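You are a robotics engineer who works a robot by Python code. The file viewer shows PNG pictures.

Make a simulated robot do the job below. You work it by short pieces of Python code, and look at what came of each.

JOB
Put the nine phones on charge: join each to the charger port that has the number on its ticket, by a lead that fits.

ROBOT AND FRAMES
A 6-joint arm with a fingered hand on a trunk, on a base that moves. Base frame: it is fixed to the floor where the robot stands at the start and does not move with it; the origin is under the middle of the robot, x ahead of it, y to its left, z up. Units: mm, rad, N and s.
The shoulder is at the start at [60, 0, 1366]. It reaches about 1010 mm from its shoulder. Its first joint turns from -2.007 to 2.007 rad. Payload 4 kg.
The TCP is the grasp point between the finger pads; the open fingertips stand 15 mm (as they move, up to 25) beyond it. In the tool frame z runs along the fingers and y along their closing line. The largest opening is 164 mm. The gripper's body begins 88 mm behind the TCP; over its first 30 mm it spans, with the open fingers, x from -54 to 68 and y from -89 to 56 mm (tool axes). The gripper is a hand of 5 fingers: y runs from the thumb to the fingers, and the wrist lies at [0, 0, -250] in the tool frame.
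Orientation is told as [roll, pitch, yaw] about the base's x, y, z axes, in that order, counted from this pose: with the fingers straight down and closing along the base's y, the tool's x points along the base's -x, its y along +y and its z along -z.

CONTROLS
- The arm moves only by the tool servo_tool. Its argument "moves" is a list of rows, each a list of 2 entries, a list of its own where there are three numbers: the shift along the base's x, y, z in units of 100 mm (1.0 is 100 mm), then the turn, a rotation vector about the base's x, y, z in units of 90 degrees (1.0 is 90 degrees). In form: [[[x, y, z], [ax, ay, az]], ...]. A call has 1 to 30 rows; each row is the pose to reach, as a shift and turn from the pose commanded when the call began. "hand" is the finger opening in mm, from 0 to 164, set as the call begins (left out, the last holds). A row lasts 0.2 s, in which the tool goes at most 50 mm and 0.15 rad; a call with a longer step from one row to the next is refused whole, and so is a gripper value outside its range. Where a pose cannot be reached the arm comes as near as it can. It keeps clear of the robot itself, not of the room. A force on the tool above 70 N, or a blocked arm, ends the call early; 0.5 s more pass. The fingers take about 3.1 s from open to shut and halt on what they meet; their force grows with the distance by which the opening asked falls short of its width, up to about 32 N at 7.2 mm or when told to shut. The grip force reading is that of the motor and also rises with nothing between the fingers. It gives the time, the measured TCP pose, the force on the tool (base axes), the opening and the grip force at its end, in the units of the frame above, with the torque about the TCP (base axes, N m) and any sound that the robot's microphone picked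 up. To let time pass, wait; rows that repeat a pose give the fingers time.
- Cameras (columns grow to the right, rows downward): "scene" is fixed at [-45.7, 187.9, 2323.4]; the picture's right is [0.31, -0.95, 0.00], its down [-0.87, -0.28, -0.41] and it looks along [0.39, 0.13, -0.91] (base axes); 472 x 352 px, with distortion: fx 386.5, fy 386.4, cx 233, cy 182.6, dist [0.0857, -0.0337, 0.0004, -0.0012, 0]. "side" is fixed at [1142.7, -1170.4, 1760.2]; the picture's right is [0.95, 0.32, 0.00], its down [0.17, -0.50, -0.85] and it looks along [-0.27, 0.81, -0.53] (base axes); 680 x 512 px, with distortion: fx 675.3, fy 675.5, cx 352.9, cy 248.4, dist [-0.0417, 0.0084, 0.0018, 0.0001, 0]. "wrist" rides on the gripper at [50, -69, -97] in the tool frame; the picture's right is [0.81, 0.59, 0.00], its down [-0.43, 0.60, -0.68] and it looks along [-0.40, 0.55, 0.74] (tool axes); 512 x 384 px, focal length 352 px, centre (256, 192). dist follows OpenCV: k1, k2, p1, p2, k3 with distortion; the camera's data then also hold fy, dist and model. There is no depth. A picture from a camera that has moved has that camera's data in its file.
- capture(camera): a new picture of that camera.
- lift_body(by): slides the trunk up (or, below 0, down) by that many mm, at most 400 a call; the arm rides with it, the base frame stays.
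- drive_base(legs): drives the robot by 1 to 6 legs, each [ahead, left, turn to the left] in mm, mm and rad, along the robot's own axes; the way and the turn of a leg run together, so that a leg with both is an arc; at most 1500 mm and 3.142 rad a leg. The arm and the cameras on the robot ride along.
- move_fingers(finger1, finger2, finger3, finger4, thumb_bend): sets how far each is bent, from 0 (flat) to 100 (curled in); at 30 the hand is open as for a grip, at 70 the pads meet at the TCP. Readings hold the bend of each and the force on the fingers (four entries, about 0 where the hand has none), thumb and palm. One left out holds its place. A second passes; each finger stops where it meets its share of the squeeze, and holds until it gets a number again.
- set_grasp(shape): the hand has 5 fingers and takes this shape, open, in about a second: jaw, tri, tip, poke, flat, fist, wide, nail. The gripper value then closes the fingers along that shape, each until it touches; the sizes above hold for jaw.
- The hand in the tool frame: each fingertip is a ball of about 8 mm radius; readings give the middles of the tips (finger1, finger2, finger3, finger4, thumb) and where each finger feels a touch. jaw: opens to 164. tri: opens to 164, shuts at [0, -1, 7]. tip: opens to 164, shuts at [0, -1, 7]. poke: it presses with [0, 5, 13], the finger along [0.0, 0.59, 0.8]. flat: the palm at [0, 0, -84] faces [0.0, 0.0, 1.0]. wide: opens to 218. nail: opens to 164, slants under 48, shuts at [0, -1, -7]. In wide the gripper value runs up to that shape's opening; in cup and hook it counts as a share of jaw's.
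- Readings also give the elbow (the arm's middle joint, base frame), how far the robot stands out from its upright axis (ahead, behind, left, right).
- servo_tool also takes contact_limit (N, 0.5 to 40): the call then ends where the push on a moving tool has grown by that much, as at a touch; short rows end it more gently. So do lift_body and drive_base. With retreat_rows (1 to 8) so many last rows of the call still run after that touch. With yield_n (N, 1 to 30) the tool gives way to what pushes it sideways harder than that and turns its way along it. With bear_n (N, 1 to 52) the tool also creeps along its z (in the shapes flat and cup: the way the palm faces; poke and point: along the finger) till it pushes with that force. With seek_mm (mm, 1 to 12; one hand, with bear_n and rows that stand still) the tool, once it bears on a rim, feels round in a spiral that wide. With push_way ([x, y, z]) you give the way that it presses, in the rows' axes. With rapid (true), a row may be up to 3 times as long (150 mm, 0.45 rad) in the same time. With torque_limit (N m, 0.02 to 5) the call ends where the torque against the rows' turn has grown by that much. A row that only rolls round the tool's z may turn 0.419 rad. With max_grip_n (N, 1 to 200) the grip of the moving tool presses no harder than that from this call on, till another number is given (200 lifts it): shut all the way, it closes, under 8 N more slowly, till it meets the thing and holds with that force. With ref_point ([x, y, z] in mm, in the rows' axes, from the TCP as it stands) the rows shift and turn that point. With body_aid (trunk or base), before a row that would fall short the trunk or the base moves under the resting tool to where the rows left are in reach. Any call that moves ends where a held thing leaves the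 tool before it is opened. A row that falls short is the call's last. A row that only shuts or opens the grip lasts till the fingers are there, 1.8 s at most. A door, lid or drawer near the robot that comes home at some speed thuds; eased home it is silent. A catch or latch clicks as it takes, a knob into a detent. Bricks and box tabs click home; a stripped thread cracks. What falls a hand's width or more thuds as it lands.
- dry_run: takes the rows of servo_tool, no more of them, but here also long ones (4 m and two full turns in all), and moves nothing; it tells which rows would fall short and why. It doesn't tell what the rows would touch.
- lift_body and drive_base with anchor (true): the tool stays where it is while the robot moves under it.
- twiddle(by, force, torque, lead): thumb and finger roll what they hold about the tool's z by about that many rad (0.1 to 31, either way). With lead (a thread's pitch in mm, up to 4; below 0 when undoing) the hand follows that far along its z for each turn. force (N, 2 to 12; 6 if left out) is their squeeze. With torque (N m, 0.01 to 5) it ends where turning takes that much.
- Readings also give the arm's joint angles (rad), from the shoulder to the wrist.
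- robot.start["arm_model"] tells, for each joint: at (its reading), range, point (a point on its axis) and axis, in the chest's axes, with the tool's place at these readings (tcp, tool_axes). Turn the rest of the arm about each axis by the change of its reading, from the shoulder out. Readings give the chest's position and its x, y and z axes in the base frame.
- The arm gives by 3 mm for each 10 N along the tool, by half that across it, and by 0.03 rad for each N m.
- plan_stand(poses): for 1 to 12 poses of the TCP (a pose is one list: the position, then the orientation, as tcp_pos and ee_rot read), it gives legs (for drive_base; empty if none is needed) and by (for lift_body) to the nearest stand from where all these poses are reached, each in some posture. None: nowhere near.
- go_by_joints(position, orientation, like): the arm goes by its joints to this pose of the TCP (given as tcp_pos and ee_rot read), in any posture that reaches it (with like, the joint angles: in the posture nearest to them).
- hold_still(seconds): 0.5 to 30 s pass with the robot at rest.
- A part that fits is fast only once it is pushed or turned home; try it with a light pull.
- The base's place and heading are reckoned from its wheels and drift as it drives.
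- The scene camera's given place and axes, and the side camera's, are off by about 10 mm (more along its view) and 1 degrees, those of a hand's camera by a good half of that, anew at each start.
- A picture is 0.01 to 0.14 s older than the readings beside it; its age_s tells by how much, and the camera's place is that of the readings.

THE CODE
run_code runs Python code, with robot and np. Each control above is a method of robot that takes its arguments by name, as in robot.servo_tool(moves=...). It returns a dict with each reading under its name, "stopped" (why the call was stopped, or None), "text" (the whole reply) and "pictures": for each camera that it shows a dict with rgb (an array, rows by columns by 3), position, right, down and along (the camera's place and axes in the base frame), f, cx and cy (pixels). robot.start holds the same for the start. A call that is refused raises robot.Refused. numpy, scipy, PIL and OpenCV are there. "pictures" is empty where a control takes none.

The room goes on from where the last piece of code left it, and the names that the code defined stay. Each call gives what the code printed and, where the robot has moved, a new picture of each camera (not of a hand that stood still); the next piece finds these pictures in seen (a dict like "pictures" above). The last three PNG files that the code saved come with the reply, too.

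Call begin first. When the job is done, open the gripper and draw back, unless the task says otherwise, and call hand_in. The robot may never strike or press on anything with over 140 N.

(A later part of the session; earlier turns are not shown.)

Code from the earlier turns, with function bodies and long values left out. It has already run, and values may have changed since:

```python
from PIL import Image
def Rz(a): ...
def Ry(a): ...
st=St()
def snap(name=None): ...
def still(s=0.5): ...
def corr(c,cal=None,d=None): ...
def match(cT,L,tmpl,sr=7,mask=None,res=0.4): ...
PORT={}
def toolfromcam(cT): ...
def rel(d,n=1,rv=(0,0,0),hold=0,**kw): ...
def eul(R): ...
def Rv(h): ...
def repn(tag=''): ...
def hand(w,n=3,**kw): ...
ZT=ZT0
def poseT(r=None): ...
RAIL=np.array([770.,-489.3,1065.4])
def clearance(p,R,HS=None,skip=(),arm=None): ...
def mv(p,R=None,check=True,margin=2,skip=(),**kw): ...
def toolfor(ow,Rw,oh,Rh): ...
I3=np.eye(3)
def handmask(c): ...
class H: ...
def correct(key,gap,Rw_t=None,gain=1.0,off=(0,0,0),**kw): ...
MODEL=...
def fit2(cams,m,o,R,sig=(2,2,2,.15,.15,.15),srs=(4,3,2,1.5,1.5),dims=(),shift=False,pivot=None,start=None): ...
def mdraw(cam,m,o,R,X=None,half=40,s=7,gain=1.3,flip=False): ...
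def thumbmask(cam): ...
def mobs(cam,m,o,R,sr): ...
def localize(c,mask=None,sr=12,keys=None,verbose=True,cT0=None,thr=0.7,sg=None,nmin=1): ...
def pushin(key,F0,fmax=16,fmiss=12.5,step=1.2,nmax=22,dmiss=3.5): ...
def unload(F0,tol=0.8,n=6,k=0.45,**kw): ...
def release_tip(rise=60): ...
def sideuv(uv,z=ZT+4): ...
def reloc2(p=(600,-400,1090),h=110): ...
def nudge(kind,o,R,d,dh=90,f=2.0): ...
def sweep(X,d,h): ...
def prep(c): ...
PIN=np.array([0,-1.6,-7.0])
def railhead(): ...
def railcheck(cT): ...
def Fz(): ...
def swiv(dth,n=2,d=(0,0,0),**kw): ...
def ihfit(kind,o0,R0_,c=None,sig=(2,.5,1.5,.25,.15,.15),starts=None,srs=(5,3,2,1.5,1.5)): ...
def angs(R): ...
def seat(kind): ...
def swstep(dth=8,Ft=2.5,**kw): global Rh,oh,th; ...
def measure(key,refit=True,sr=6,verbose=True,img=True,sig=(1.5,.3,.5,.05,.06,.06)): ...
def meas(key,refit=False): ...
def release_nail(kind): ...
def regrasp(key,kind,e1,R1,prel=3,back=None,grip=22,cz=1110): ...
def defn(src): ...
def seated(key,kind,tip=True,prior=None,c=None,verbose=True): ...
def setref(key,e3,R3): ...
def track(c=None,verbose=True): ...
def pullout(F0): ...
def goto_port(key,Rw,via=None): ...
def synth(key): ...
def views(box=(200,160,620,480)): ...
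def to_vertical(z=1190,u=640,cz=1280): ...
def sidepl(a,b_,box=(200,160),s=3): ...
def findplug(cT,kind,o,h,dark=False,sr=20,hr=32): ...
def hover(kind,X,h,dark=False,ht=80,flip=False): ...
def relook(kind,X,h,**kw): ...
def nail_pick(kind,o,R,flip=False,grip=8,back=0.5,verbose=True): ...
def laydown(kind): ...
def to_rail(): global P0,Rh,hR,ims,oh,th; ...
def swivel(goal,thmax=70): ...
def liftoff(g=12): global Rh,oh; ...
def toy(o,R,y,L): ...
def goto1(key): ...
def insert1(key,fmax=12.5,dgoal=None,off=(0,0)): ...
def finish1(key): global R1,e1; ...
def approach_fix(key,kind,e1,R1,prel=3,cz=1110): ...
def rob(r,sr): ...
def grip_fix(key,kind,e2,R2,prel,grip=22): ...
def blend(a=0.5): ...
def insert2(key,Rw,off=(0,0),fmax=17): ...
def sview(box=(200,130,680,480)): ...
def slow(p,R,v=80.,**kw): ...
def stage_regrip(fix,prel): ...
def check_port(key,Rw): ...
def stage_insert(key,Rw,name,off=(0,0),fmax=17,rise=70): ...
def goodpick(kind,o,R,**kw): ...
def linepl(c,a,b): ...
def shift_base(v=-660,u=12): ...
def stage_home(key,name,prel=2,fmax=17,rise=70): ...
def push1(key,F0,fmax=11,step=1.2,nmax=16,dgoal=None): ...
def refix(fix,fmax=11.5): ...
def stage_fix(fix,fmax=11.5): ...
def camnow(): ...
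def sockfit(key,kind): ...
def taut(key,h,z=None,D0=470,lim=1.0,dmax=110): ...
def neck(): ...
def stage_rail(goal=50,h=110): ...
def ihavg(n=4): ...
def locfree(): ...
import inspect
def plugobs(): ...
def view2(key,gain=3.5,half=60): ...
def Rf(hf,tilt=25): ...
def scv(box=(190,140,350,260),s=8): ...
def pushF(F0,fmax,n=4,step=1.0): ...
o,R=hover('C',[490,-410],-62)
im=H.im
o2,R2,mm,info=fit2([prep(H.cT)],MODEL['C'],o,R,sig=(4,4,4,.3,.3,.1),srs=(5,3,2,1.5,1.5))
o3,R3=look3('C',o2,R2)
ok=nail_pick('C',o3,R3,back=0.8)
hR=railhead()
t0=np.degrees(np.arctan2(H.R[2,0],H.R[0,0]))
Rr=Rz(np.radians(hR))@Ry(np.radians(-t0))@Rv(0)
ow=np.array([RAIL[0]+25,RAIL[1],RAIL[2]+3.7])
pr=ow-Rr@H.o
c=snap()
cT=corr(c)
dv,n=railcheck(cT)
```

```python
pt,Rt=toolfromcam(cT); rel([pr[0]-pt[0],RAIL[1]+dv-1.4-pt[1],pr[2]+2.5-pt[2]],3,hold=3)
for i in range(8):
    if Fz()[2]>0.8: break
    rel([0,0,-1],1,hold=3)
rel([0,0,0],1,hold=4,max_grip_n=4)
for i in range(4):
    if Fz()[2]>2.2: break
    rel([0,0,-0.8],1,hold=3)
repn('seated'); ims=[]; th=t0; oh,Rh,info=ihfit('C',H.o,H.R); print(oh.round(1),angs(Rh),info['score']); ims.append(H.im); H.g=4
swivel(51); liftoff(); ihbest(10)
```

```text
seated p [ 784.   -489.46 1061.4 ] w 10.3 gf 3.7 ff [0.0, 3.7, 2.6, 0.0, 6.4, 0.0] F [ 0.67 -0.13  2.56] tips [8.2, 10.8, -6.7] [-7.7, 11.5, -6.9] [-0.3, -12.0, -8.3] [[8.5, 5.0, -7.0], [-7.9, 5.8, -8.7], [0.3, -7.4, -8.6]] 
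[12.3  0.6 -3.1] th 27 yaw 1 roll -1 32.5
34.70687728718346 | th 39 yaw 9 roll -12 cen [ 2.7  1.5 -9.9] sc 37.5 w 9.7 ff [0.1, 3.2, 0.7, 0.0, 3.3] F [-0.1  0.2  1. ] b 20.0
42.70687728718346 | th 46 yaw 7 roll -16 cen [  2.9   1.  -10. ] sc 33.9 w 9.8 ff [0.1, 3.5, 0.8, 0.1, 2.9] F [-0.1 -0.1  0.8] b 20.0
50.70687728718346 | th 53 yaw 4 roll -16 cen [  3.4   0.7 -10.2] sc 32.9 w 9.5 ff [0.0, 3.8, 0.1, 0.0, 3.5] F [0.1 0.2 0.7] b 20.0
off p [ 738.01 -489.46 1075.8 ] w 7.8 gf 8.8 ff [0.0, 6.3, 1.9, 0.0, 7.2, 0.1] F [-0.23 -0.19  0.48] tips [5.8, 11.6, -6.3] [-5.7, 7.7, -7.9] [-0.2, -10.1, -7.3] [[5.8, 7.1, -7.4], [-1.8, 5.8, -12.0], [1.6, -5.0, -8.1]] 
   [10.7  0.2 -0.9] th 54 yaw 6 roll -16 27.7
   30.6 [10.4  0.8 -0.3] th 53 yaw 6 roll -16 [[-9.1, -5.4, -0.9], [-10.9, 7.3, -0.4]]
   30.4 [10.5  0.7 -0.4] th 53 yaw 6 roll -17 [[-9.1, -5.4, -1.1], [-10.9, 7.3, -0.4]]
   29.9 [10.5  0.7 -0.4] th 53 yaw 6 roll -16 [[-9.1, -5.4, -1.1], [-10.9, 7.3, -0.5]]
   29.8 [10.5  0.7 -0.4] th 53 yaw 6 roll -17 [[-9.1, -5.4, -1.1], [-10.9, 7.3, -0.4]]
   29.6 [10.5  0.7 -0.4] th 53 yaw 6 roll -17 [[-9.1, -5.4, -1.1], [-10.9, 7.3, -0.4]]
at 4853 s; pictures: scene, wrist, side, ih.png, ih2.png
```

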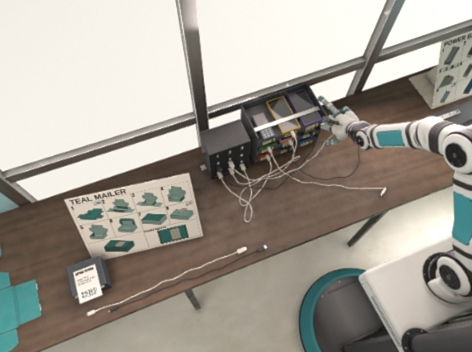

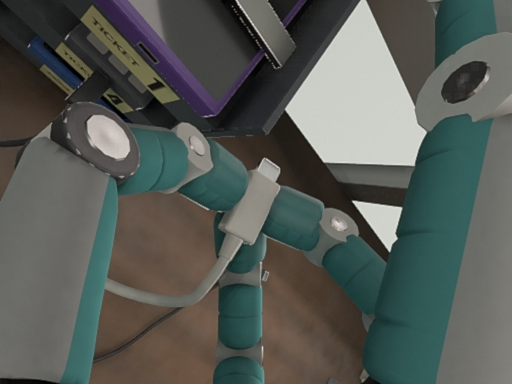

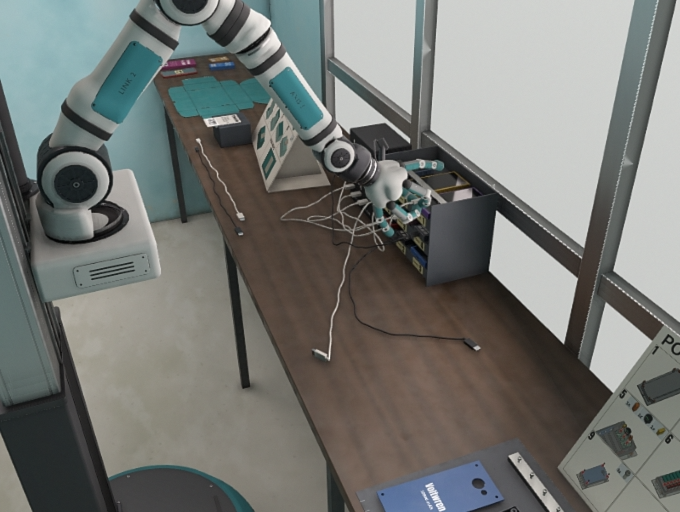

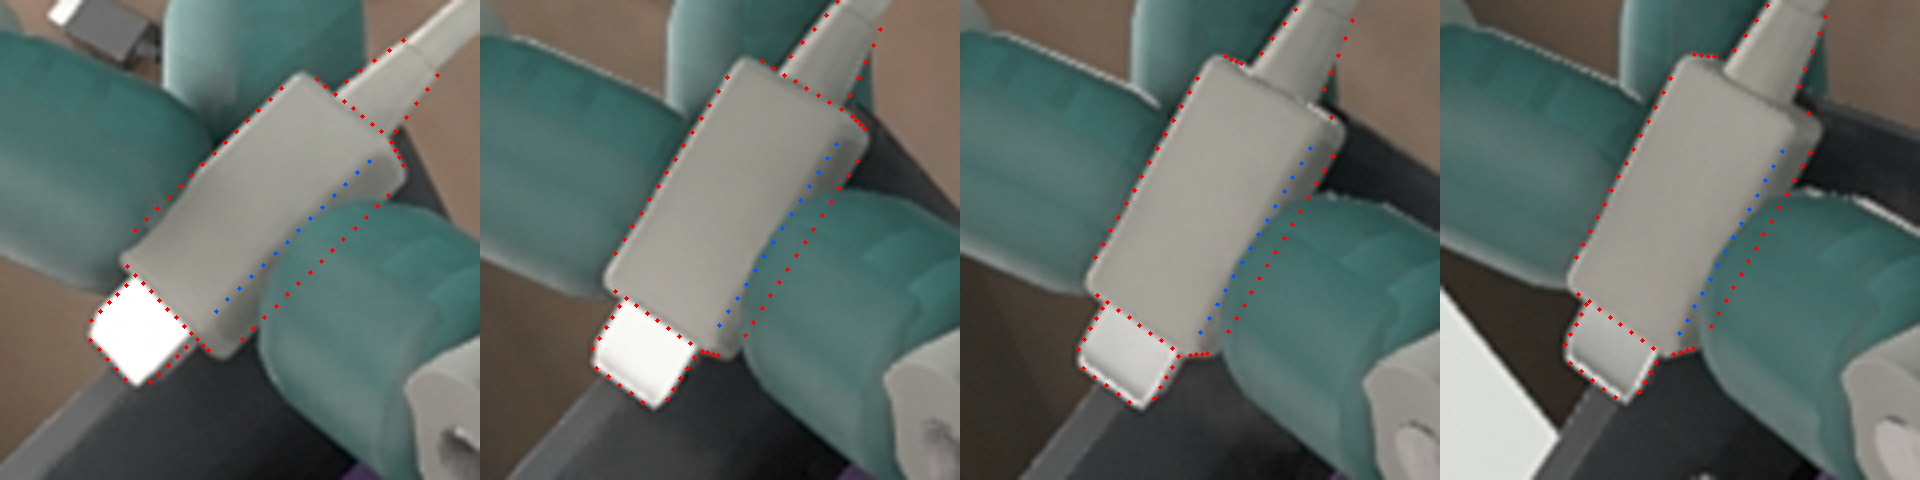

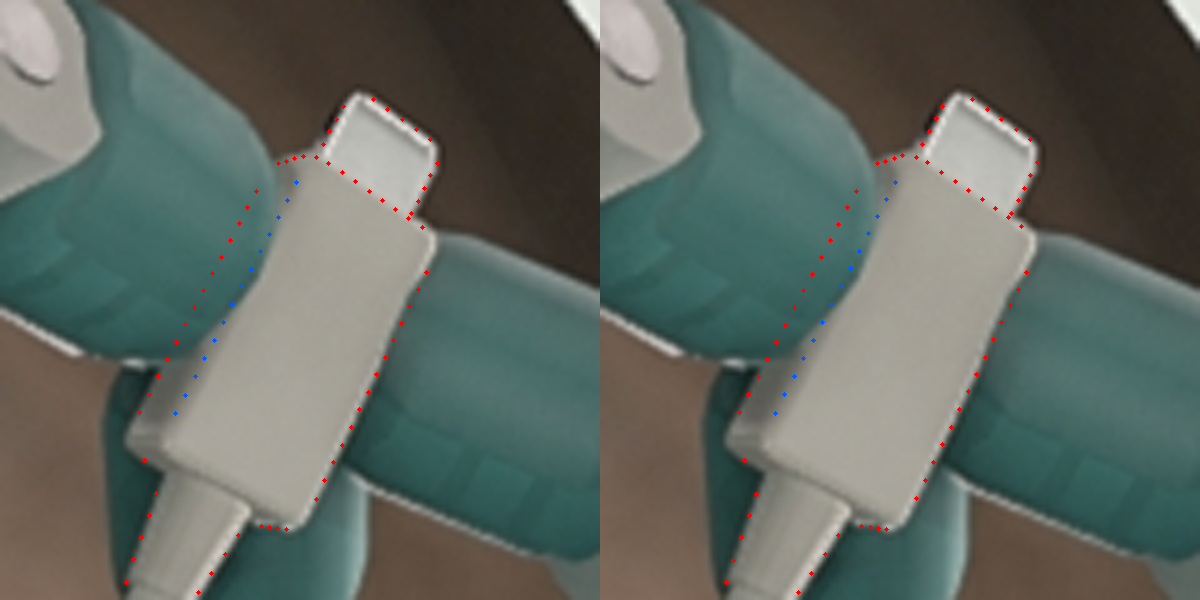

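```python
key='t1'; p,R=toolfor(PORT[key]-[3.2,0,0],I3,H.o,H.R); print(clearance(p,R))
p,R=toolfor(PORT[key]-[27,0,0],I3,H.o,H.R); p0,R0c=poseT(); slow([712,p0[1]+10,1085],R0c,50); mv([712,p[1]-5,1075],R); mv(p+[-8,0,12],R); mv(p+[0,0,4],R); still(0.7); H.d=None; measure(key,refit=False,sr=8); ihbest(10); raycorr(1.1); measure(key,refit=False,sr=4,img=False)
line2('t1',gap=1.6); Image.open('ih.png').save('ih2.png'); e,F=push2('t1',H.F0,fmax=7); repn(); im=sockfit('t1','C'); Image.fromarray(im).save('ih3.png')
```

```text
(2.5, 'rack', 'finger2.2')
  loc ['t1', 'td1', 'td9', 'tt1', 's1'] rms 0.29 d [1.1  0.7  0.09] [ 0.02 -0.08 -0.02]
  tip-socket [-17.81   0.42   3.97] eul [-0.09 -0.12 -0.33]
   32.2 [10.5  0.9 -0.1] th 54 yaw 6 roll -15 [[-9.0, -4.7, -0.8], [-10.7, 6.6, -0.6]]
   30.9 [10.5  0.9 -0.2] th 54 yaw 6 roll -16 [[-9.0, -4.7, -0.9], [-10.6, 6.5, -0.6]]
   30.8 [10.5  0.9 -0.1] th 54 yaw 6 roll -16 [[-9.0, -4.7, -0.9], [-10.6, 6.6, -0.6]]
   30.8 [10.5  0.8 -0.2] th 54 yaw 6 roll -15 [[-8.9, -4.8, -1.0], [-10.6, 6.5, -0.7]]
   30.7 [10.5  0.8 -0.2] th 54 yaw 6 roll -15 [[-8.9, -4.8, -1.0], [-10.6, 6.5, -0.7]]
  raycorr 0.65 1.0 [10.   1.5  0.6]
  loc ['t1', 'td1', 'td9', 'tt1', 's1'] rms 0.3 d [-0.02 -0.07 -0.07] [ 0.02 -0.07 -0.02]
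  tip-socket [-17.44  -0.1    2.93] eul [ 1.05  0.67 -0.58]
  loc ['t1', 'td9', 's1'] rms 0.15 d [-0.8  -0.34 -0.26] [ 0.05 -0.07 -0.08]
  tip-socket [-6.59 -0.87 -0.06] eul [ 0.1   0.09 -0.15]
   align [[-4.4, -0.3, -0.1], [-2.7, 1.4, -0.1], [-1.9, -1.9, 0.5], [0.0, 0.5, -0.0], [-3.3, -0.7, 0.3], [-1.9, -1.0, -0.5], [-1.8, -0.1, 1.2]]
 p [ 753.37 -433.91 1025.5 ] w 7.2 gf 8.5 ff [0.0, 6.4, 2.0, 0.1, 7.6, 0.0] F [ 0.02 -0.29 -0.27] tips [5.8, 11.6, -6.3] [-5.7, 7.7, -7.9] [-0.2, -10.1, -7.3] [[6.1, 7.7, -7.1], [-0.8, 6.4, -11.8], [2.7, -5.5, -8.3]] 
   push -0.2,2.4,-3.3|0.4,0.5,0.2  2.6,1.6,-2.0|-1.1,0.0,0.2  3.1,1.4,-1.8|-2.6,0.2,0.2  3.2,1.4,-1.9|-2.8,0.4,0.4  3.8,1.4,-1.7|-5.3,-0.3,-0.2  4.6,1.3,-2.2|-6.6,-0.2,0.0  4.8,1.3,-2.1|-7.3,-0.5,-0.4
 p [ 757.91 -434.51 1025.4 ] w 7.7 gf 12.1 ff [0.0, 11.3, 3.5, 0.0, 13.4, 0.0] F [-7.29 -0.74 -0.71] tips [5.5, 12.5, -7.6] [-6.2, 7.4, -8.9] [0.4, -9.0, -9.8] [[4.2, 8.7, -7.9], [-0.4, 6.4, -13.2], [1.0, -3.6, -8.9]] 
  fit [-5.   1.6 -0.4] [ 5.2 -1.   5.2] 26.5 True
at 4877 s; pictures: scene, wrist, side, ih2.png, ih.png, ih3.png
```

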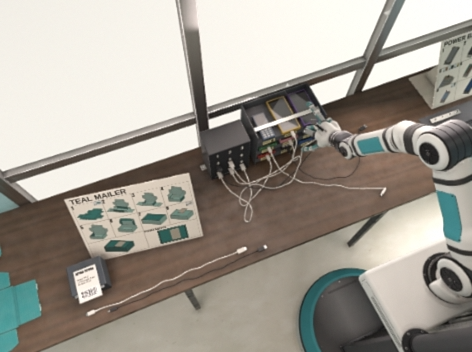

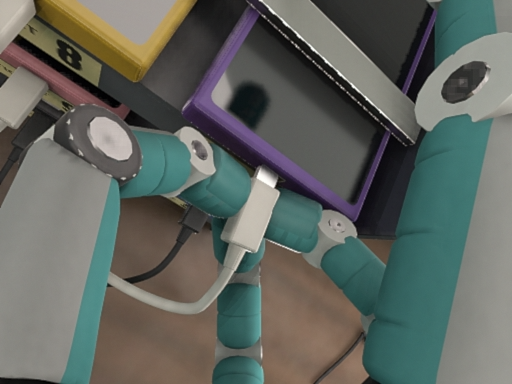

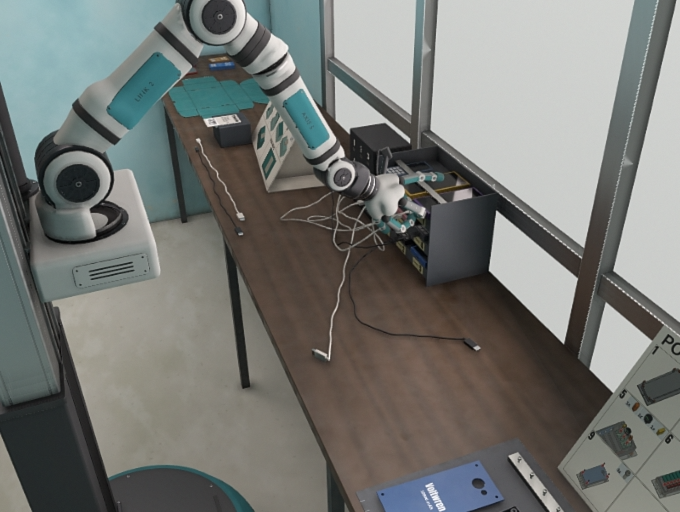

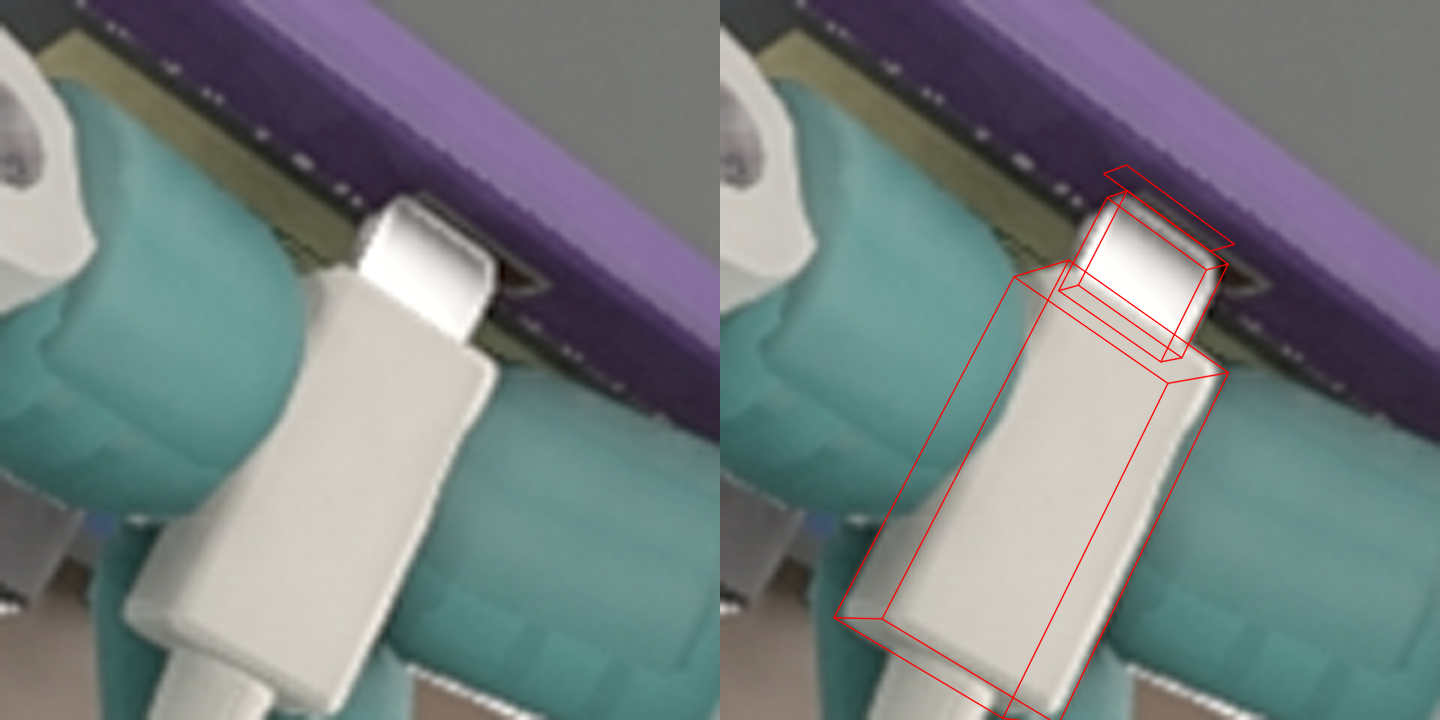

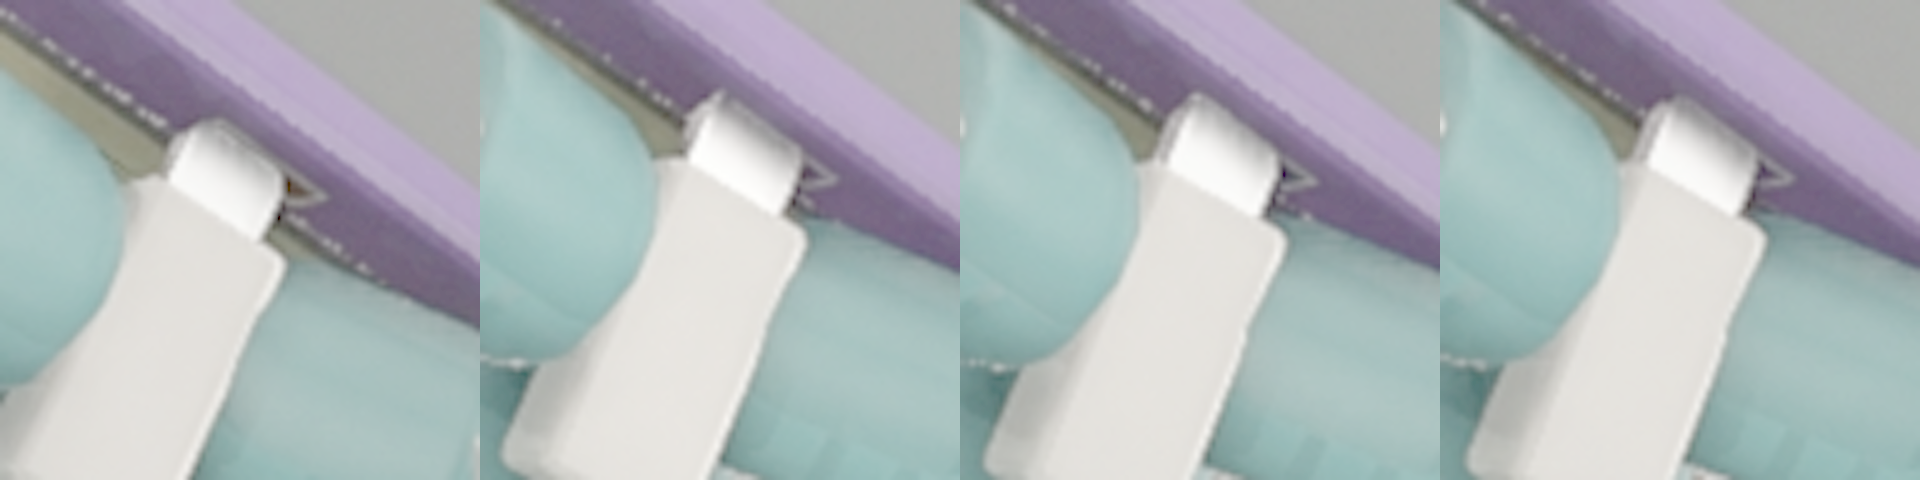

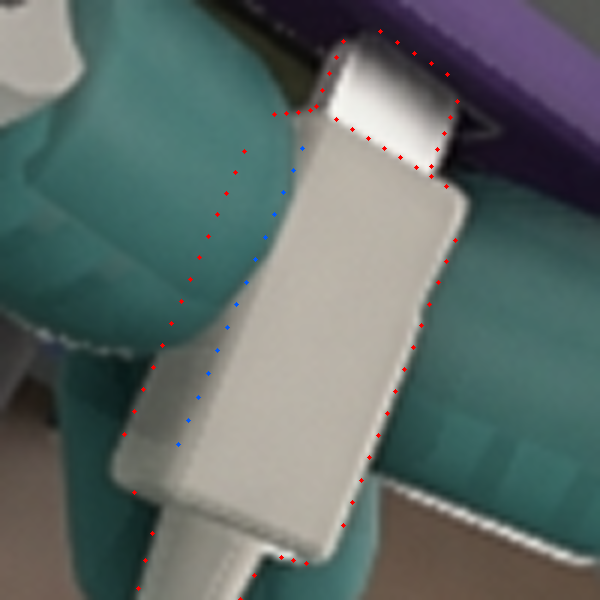

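```python
unload(H.F0,tol=1.0); rel([-7,-2,0],3,hold=3); repn(); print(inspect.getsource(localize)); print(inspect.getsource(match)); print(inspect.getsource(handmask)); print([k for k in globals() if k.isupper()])
```

```text
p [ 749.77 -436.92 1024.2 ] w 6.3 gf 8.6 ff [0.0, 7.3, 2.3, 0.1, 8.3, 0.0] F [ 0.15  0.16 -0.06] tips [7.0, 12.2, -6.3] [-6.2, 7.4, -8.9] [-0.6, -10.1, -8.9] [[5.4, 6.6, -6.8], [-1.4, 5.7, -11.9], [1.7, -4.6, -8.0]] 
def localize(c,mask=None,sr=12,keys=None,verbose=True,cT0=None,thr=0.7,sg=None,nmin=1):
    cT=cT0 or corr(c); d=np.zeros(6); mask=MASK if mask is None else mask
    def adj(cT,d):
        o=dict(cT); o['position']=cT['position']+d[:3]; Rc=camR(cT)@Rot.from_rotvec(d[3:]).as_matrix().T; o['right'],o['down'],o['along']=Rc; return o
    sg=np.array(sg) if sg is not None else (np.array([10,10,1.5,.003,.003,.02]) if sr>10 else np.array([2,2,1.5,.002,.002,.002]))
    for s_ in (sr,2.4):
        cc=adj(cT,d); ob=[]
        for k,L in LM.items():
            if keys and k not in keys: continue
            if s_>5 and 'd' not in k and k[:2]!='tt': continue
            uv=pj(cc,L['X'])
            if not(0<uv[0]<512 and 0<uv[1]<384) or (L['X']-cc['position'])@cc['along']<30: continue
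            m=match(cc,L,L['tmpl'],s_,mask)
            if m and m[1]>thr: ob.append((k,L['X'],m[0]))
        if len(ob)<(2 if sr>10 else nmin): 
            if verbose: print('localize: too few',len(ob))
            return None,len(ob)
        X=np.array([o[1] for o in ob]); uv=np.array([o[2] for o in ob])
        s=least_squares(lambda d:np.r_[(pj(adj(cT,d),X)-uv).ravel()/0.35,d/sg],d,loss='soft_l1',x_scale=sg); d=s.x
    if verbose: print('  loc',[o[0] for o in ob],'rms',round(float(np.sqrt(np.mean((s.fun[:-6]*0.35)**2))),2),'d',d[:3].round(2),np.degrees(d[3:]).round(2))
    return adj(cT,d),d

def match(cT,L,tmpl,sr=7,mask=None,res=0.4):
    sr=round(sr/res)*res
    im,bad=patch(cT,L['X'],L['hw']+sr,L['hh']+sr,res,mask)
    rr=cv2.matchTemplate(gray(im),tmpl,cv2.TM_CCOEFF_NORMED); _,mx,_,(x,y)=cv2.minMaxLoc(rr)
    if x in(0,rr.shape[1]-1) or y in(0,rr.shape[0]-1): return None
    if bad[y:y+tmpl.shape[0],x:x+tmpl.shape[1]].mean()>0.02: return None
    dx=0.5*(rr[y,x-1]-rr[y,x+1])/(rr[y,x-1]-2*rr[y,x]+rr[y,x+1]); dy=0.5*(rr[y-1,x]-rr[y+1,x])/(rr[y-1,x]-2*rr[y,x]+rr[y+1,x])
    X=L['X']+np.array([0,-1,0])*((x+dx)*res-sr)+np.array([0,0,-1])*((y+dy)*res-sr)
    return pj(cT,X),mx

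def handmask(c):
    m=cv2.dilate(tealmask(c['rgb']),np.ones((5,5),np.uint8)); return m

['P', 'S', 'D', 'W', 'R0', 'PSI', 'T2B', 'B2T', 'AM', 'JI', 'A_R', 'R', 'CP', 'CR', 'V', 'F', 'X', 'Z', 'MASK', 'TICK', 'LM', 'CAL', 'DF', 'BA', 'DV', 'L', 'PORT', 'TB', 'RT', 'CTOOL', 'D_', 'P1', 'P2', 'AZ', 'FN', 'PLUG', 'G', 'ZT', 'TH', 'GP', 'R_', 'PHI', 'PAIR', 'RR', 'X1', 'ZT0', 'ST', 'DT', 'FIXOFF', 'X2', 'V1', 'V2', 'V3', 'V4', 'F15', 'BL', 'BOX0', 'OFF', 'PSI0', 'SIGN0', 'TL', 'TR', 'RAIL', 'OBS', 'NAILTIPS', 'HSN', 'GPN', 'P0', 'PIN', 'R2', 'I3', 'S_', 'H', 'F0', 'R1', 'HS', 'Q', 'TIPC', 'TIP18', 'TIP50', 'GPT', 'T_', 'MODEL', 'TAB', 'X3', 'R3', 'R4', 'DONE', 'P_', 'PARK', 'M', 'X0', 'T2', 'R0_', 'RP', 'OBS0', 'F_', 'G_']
at 4880 s; pictures: scene, wrist, side
```

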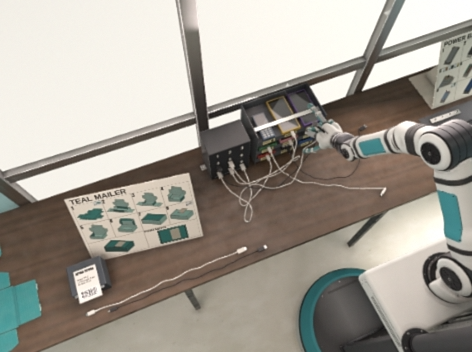

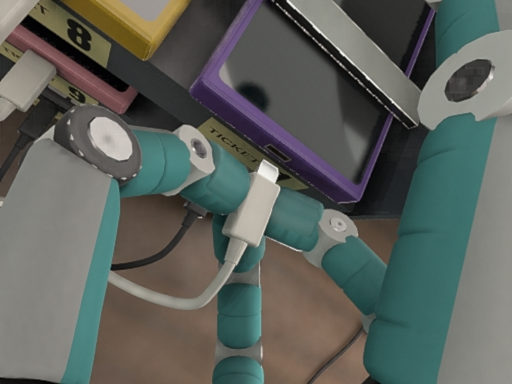

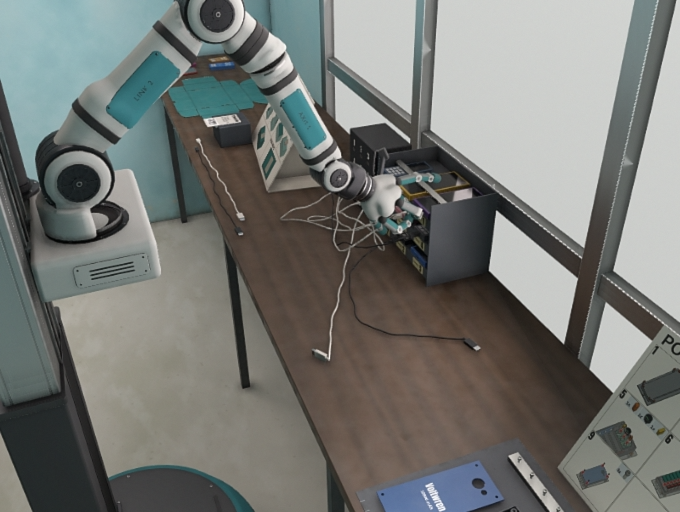

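```python
defn('''
def setlocal(cT,show=False):
    rgb=cT['rgb']; mk=cv2.dilate(tealmask(rgb),np.ones((17,17),np.uint8)); S_,nm=handspheres(); ct=CTOOL
    for s_,n_ in zip(S_,nm):
        if not n_.startswith(('finger','thumb')): continue
        z=(s_[:3]-ct['position'])@ct['along']
        if z>8: uv=pj(ct,s_[:3]); cv2.circle(mk,(int(np.clip(uv[0],-3000,3000)),int(np.clip(uv[1],-3000,3000))),int((s_[3]+2)*352/z+10),1,-1)
    for t in np.arange(10,-45,-4.): uv=pj(ct,H.o+H.R[:,0]*t); cv2.circle(mk,(int(uv[0]),int(uv[1])),36,1,-1)
    g=np.sqrt(cv2.cvtColor(rgb,cv2.COLOR_RGB2GRAY)/255.); g=(g*255).astype(np.uint8); mk[:14]=1; mk[-14:]=1; mk[:,:14]=1; mk[:,-14:]=1
    pts=cv2.goodFeaturesToTrack(g,90,0.004,9,mask=(mk==0).astype(np.uint8),blockSize=7)[:,0]; X=[];U=[]
    for uv in pts:
        o,r=ray(cT,uv)
        if r[0]<=0.05: continue
        Xf=o+r*(769-o[0])/r[0]; ch=-168<Xf[1]<-4; top=1066 if ch else 1038
        if not(ch or -491<Xf[1]<-200) or Xf[2]<855: continue
        if Xf[2]>top:
            if r[2]>-0.05: continue
            Xf=o+r*(top-o[2])/r[2]
            if Xf[0]>850 or not(-491<Xf[1]<-4): continue
        X.append(Xf); U.append(uv)
    H.local=dict(g=g,X=np.array(X),U=np.array(U,np.float32),d=cT['position']-corr(H.c)['position'],R=camR(cT)@camR(corr(H.c)).T)
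    if show:
        im=rgb.copy(); im[mk>0]//=2
        for u in U: cv2.circle(im,(int(u[0]),int(u[1])),2,(255,0,0),-1)
        up(im,'loc.png',s=2)
    print('  local',len(X))
def loclocal(c):
    L_=H.local; c0=corr(c); c0=dict(c0); c0['position']=c0['position']+L_['d']; c0['right'],c0['down'],c0['along']=L_['R']@camR(c0)
    g=(np.sqrt(cv2.cvtColor(c['rgb'],cv2.COLOR_RGB2GRAY)/255.)*255).astype(np.uint8); U0=L_['U'].reshape(-1,1,2); U1=pj(c0,L_['X']).astype(np.float32).reshape(-1,1,2)
    g=np.clip(g*(np.median(L_['g'])/np.median(g)),0,255).astype(np.uint8)
    U1,s_,er=cv2.calcOpticalFlowPyrLK(L_['g'],g,U0,U1,winSize=(15,15),maxLevel=1,flags=cv2.OPTFLOW_USE_INITIAL_FLOW); U1=U1[:,0]
    hm=cv2.dilate(tealmask(c['rgb']),np.ones((15,15),np.uint8)); ok=(s_[:,0]>0)&(er[:,0]<14)&(U1[:,0]>8)&(U1[:,0]<503)&(U1[:,1]>8)&(U1[:,1]<375); ok[ok]&=hm[U1[ok,1].astype(int),U1[ok,0].astype(int)]==0
    def adj(d):
        o=dict(c0); o['position']=c0['position']+d[:3]; o['right'],o['down'],o['along']=camR(c0)@Rot.from_rotvec(d[3:]).as_matrix().T; return o
    sg=np.array([2,2,2,.002,.002,.002]); d=np.zeros(6)
    for k in (1.0,0.4): s=least_squares(lambda d:np.r_[(pj(adj(d),L_['X'][ok])-U1[ok]).ravel()/k,d/sg],d,loss='cauchy',x_scale=sg); d=s.x
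    r_=np.linalg.norm(pj(adj(d),L_['X'][ok])-U1[ok],axis=1); H.linfo=(int(ok.sum()),int((r_<0.7).sum())); return adj(d)
def meas3(key,refit=False):
    c=snap(); cT=loclocal(c); g=MODEL[H.kind]
    if refit:
        o2,R2,info=ihfit(H.kind,H.o,H.R,c,sig=(1.0,.2,.3,.04,.05,.05),srs=(3,2,1.5,1.5))
        if info['score']>15: H.o,H.R=o2,R2
    pt,Rt=toolfromcam(cT); ow=pt+Rt@H.o; H.Rw=Rt@H.R; H.tip=ow+H.Rw[:,0]*g['l']-H.bias; H.cT=cT; H.Rt=Rt; H.pt=pt; return H.tip-PORT[key]
def align3(key,gap=1.2,tol=0.35,n=8):
    log=[]
    for i in range(n):
        e=meas3(key); d=np.array([-gap,*H.off])-e; log.append(e.round(1).tolist()+[H.linfo])
        if abs(d[0])<0.8 and np.abs(d[1:]).max()<tol: break
        rel(d*[.8,.7,.7],2 if np.abs(d).max()>2 else 1,hold=3)
    print('   align',log); still(0.5); H.F0=Fz(); view2(key,3.0 if H.dark else 1.3,half=50); return e
def push3(key,F0,fmax=7.5,step=0.9,nmax=14):
    F=Fz()-F0; log=[]; H.ims=[]; e=H.tip-PORT[key]
    for i in range(nmax):
        d=np.array([step,np.clip(0.2*F[1],-.5,.5)*(abs(F[1])>.6),np.clip(0.2*F[2],-.6,.6)*(abs(F[2])>.6)])
        if F[0]>-1.0 and e[0]<0.8: lat=H.off-e[1:]; d[1:]=np.clip(0.6*lat*(np.abs(lat)>0.35),-.7,.7)
        rel(d,1,hold=3); F=Fz()-F0; e=meas3(key)
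        log.append(f'{e[0]:.1f},{e[1]:.1f},{e[2]:.1f}|{F[0]:.1f},{F[1]:.1f},{F[2]:.1f}'); H.ims.append(crop(H.cT,PORT[key]-[8,0,0],None,48,5,3.0 if H.dark else 1.6))
        if F[0]<-fmax or e[0]>MODEL[H.kind]['l']-1.0 or (F[0]<-4 and e[0]<1.5): break
    print('   push','  '.join(log)); Image.fromarray(np.hstack(H.ims[:1]+H.ims[-3:])).save('ih.png'); return e,F
''')
rel([-3,0,1],1,hold=2); still(0.5); ihbest(10); raycorr(1.1); H.d=None
for i in range(3): measure('t1',refit=False,sr=5,img=False)
setlocal(H.cT,True); view2('t1',1.3)
```

```text
31.4 [10.   0.8 -0.5] th 57 yaw 9 roll -12 [[-9.1, -4.7, -1.5], [-9.3, 8.3, -1.4]]
   30.7 [9.1 2.7 1.9] th 57 yaw 8 roll -16 [[-10.2, -3.2, 0.8], [-10.6, 9.7, 1.9]]
   30.4 [9.4 2.1 1. ] th 58 yaw 8 roll -15 [[-9.7, -3.8, -0.3], [-10.2, 9.2, 0.6]]
   30.0 [9.8 1.6 0.1] th 57 yaw 8 roll -11 [[-9.3, -4.1, -0.7], [-9.7, 8.9, -0.7]]
   29.9 [9.6 2.2 1.3] th 60 yaw 6 roll -6 [[-9.9, -3.9, 0.1], [-10.7, 9.1, -1.1]]
  raycorr 1.82 -1.59 [10.7 -0.1 -1.6]
  loc ['s1'] rms 0.01 d [1.33 0.54 0.21] [ 0.   -0.01  0.  ]
  tip-socket [-8.5   0.82  2.07] eul [3.99 2.73 4.15]
  loc ['td9', 'tt1', 's1'] rms 0.09 d [ 0.42 -0.29 -0.74] [ 0.01 -0.04 -0.03]
  tip-socket [-8.39  0.77  1.99] eul [4.   2.7  4.12]
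  loc ['td9', 'tt1', 's1'] rms 0.09 d [ 0.38 -0.27 -0.68] [ 0.01 -0.03 -0.03]
  tip-socket [-8.36  0.75  1.94] eul [4.   2.7  4.12]
  local 86
at 4884 s; pictures: scene, wrist, side, ih2.png, loc.png, ih.png
```

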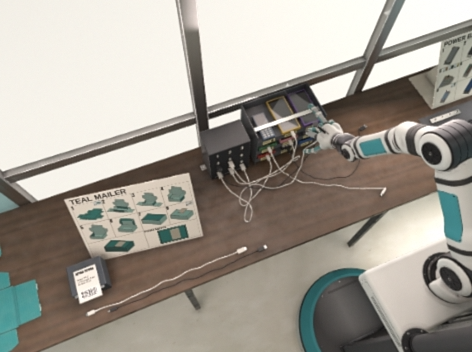

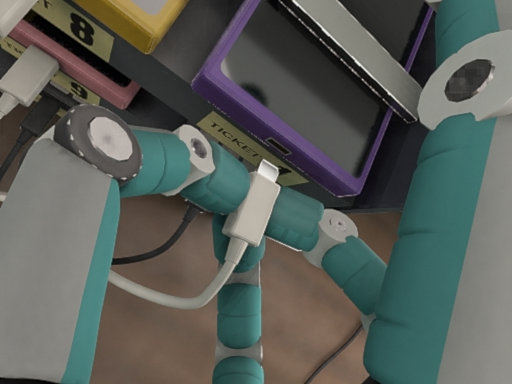

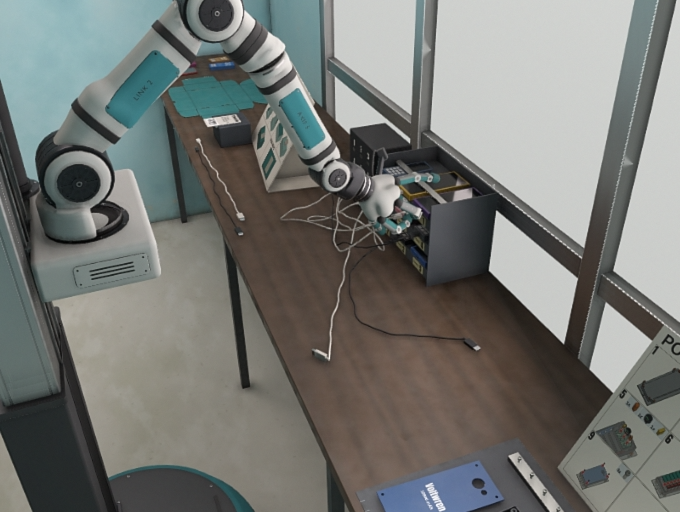

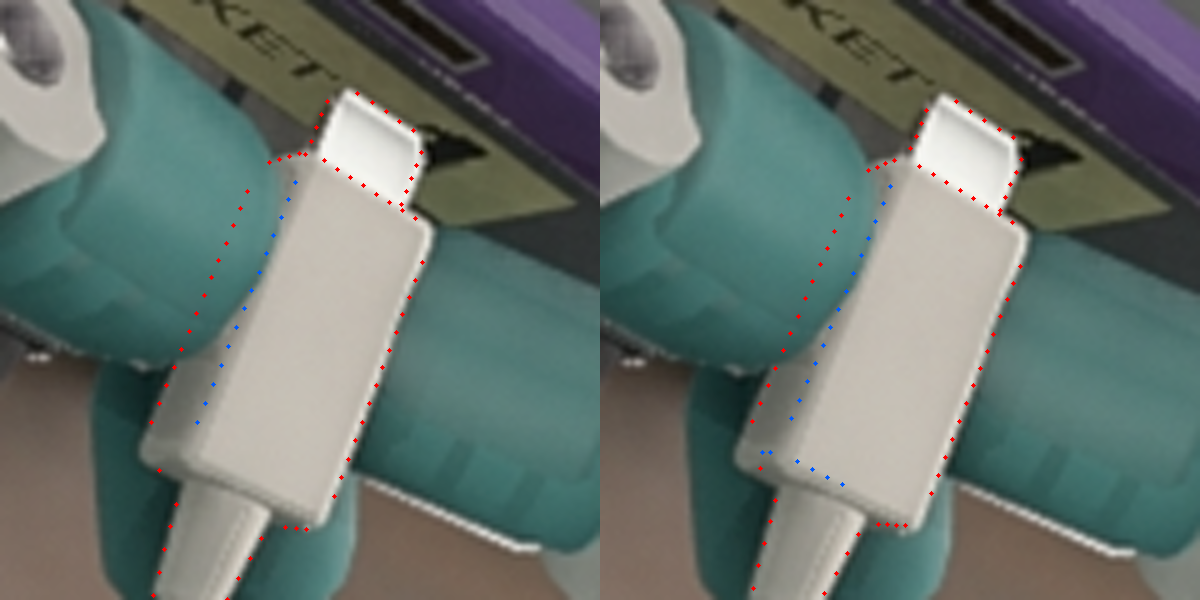

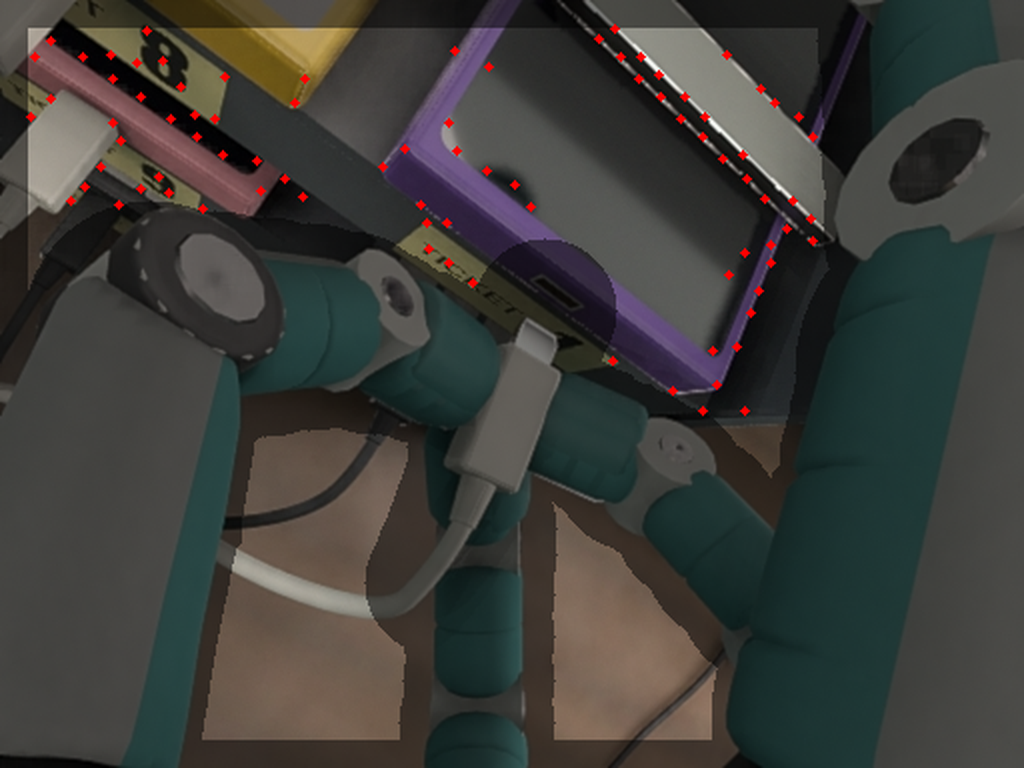

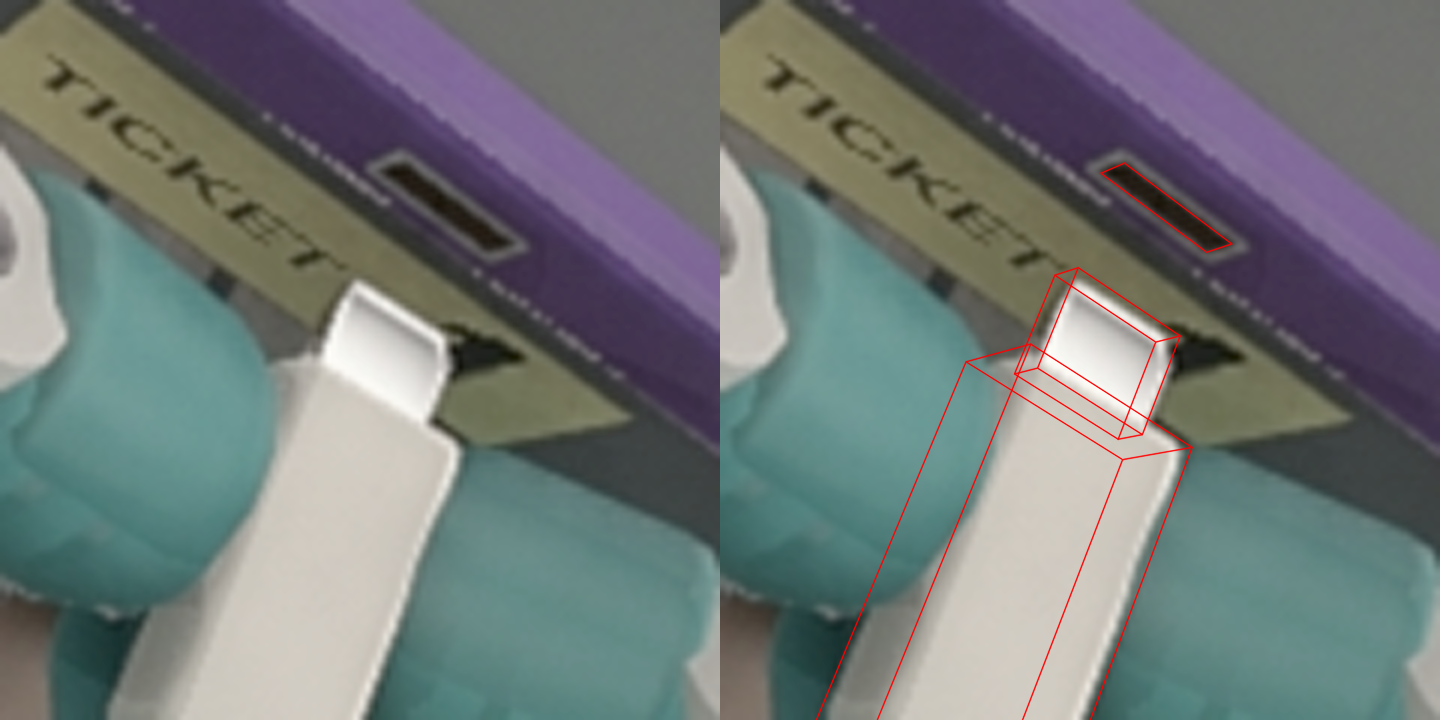

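```python
correct('t1',8,gain=0.9,off=(0,0,1.0)); still(0.5)
for i in range(2): measure('t1',refit=False,sr=4,img=False)
setlocal(H.cT); e=align3('t1'); Image.open('ih.png').save('ih2.png'); e,F=push3('t1',H.F0,fmax=7); repn(); im=sockfit('t1','C'); Image.fromarray(im).save('ih3.png')
```

```text
loc ['t1', 'td9', 'tt1', 's1'] rms 0.07 d [-0.34 -0.13 -0.08] [ 0.02 -0.03 -0.03]
  tip-socket [-7.53  0.02  0.85] eul [0.2  0.55 0.49]
  loc ['t1', 'td9', 'tt1', 's1'] rms 0.07 d [-0.17 -0.06 -0.04] [ 0.02 -0.03 -0.02]
  tip-socket [-7.53  0.03  0.85] eul [0.2  0.55 0.5 ]
  local 81
   align [[-7.5, 0.0, 0.9, (81, 81)], [-2.5, -0.1, -0.3, (73, 30)], [-1.8, 0.1, 0.6, (70, 31)], [-1.8, 0.1, 0.6, (70, 30)], [-1.2, 0.2, -0.5, (70, 29)], [-0.8, -0.5, -0.7, (69, 26)], [-1.0, -0.0, 0.2, (69, 30)]]
   push -0.4,0.1,-0.0|-0.0,-0.0,-0.3  0.0,0.1,-0.1|-1.0,0.4,-0.1  1.1,-0.1,-0.0|-1.6,0.6,0.0  1.9,-0.2,0.1|-2.5,0.6,-0.3  2.3,0.5,0.0|-3.1,-0.7,0.1  2.7,0.3,0.0|-3.3,0.2,-0.5  3.4,0.1,-0.3|-4.0,0.4,0.1  4.1,0.4,-0.6|-5.6,-0.1,-0.5  4.3,0.4,-0.6|-5.2,-0.0,-0.6  5.3,0.6,-0.4|-6.4,0.0,-1.2  6.1,0.7,-0.8|-7.2,0.4,-1.3
 p [ 761.93 -436.23 1023.  ] w 6.5 gf 12.2 ff [0.0, 10.7, 3.7, 0.0, 12.1, 0.1] F [-7.14  0.07 -1.16] tips [4.9, 13.1, -6.8] [-6.5, 5.0, -9.6] [0.4, -7.7, -10.0] [[4.1, 9.4, -6.4], [-1.6, 4.2, -13.2], [0.8, -2.6, -8.9]] 
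  fit [-4.2  1.3 -0.6] [10.3  0.3  2.9] 29.1 True
at 4912 s; pictures: scene, wrist, side, ih2.png, ih.png, ih3.png
```

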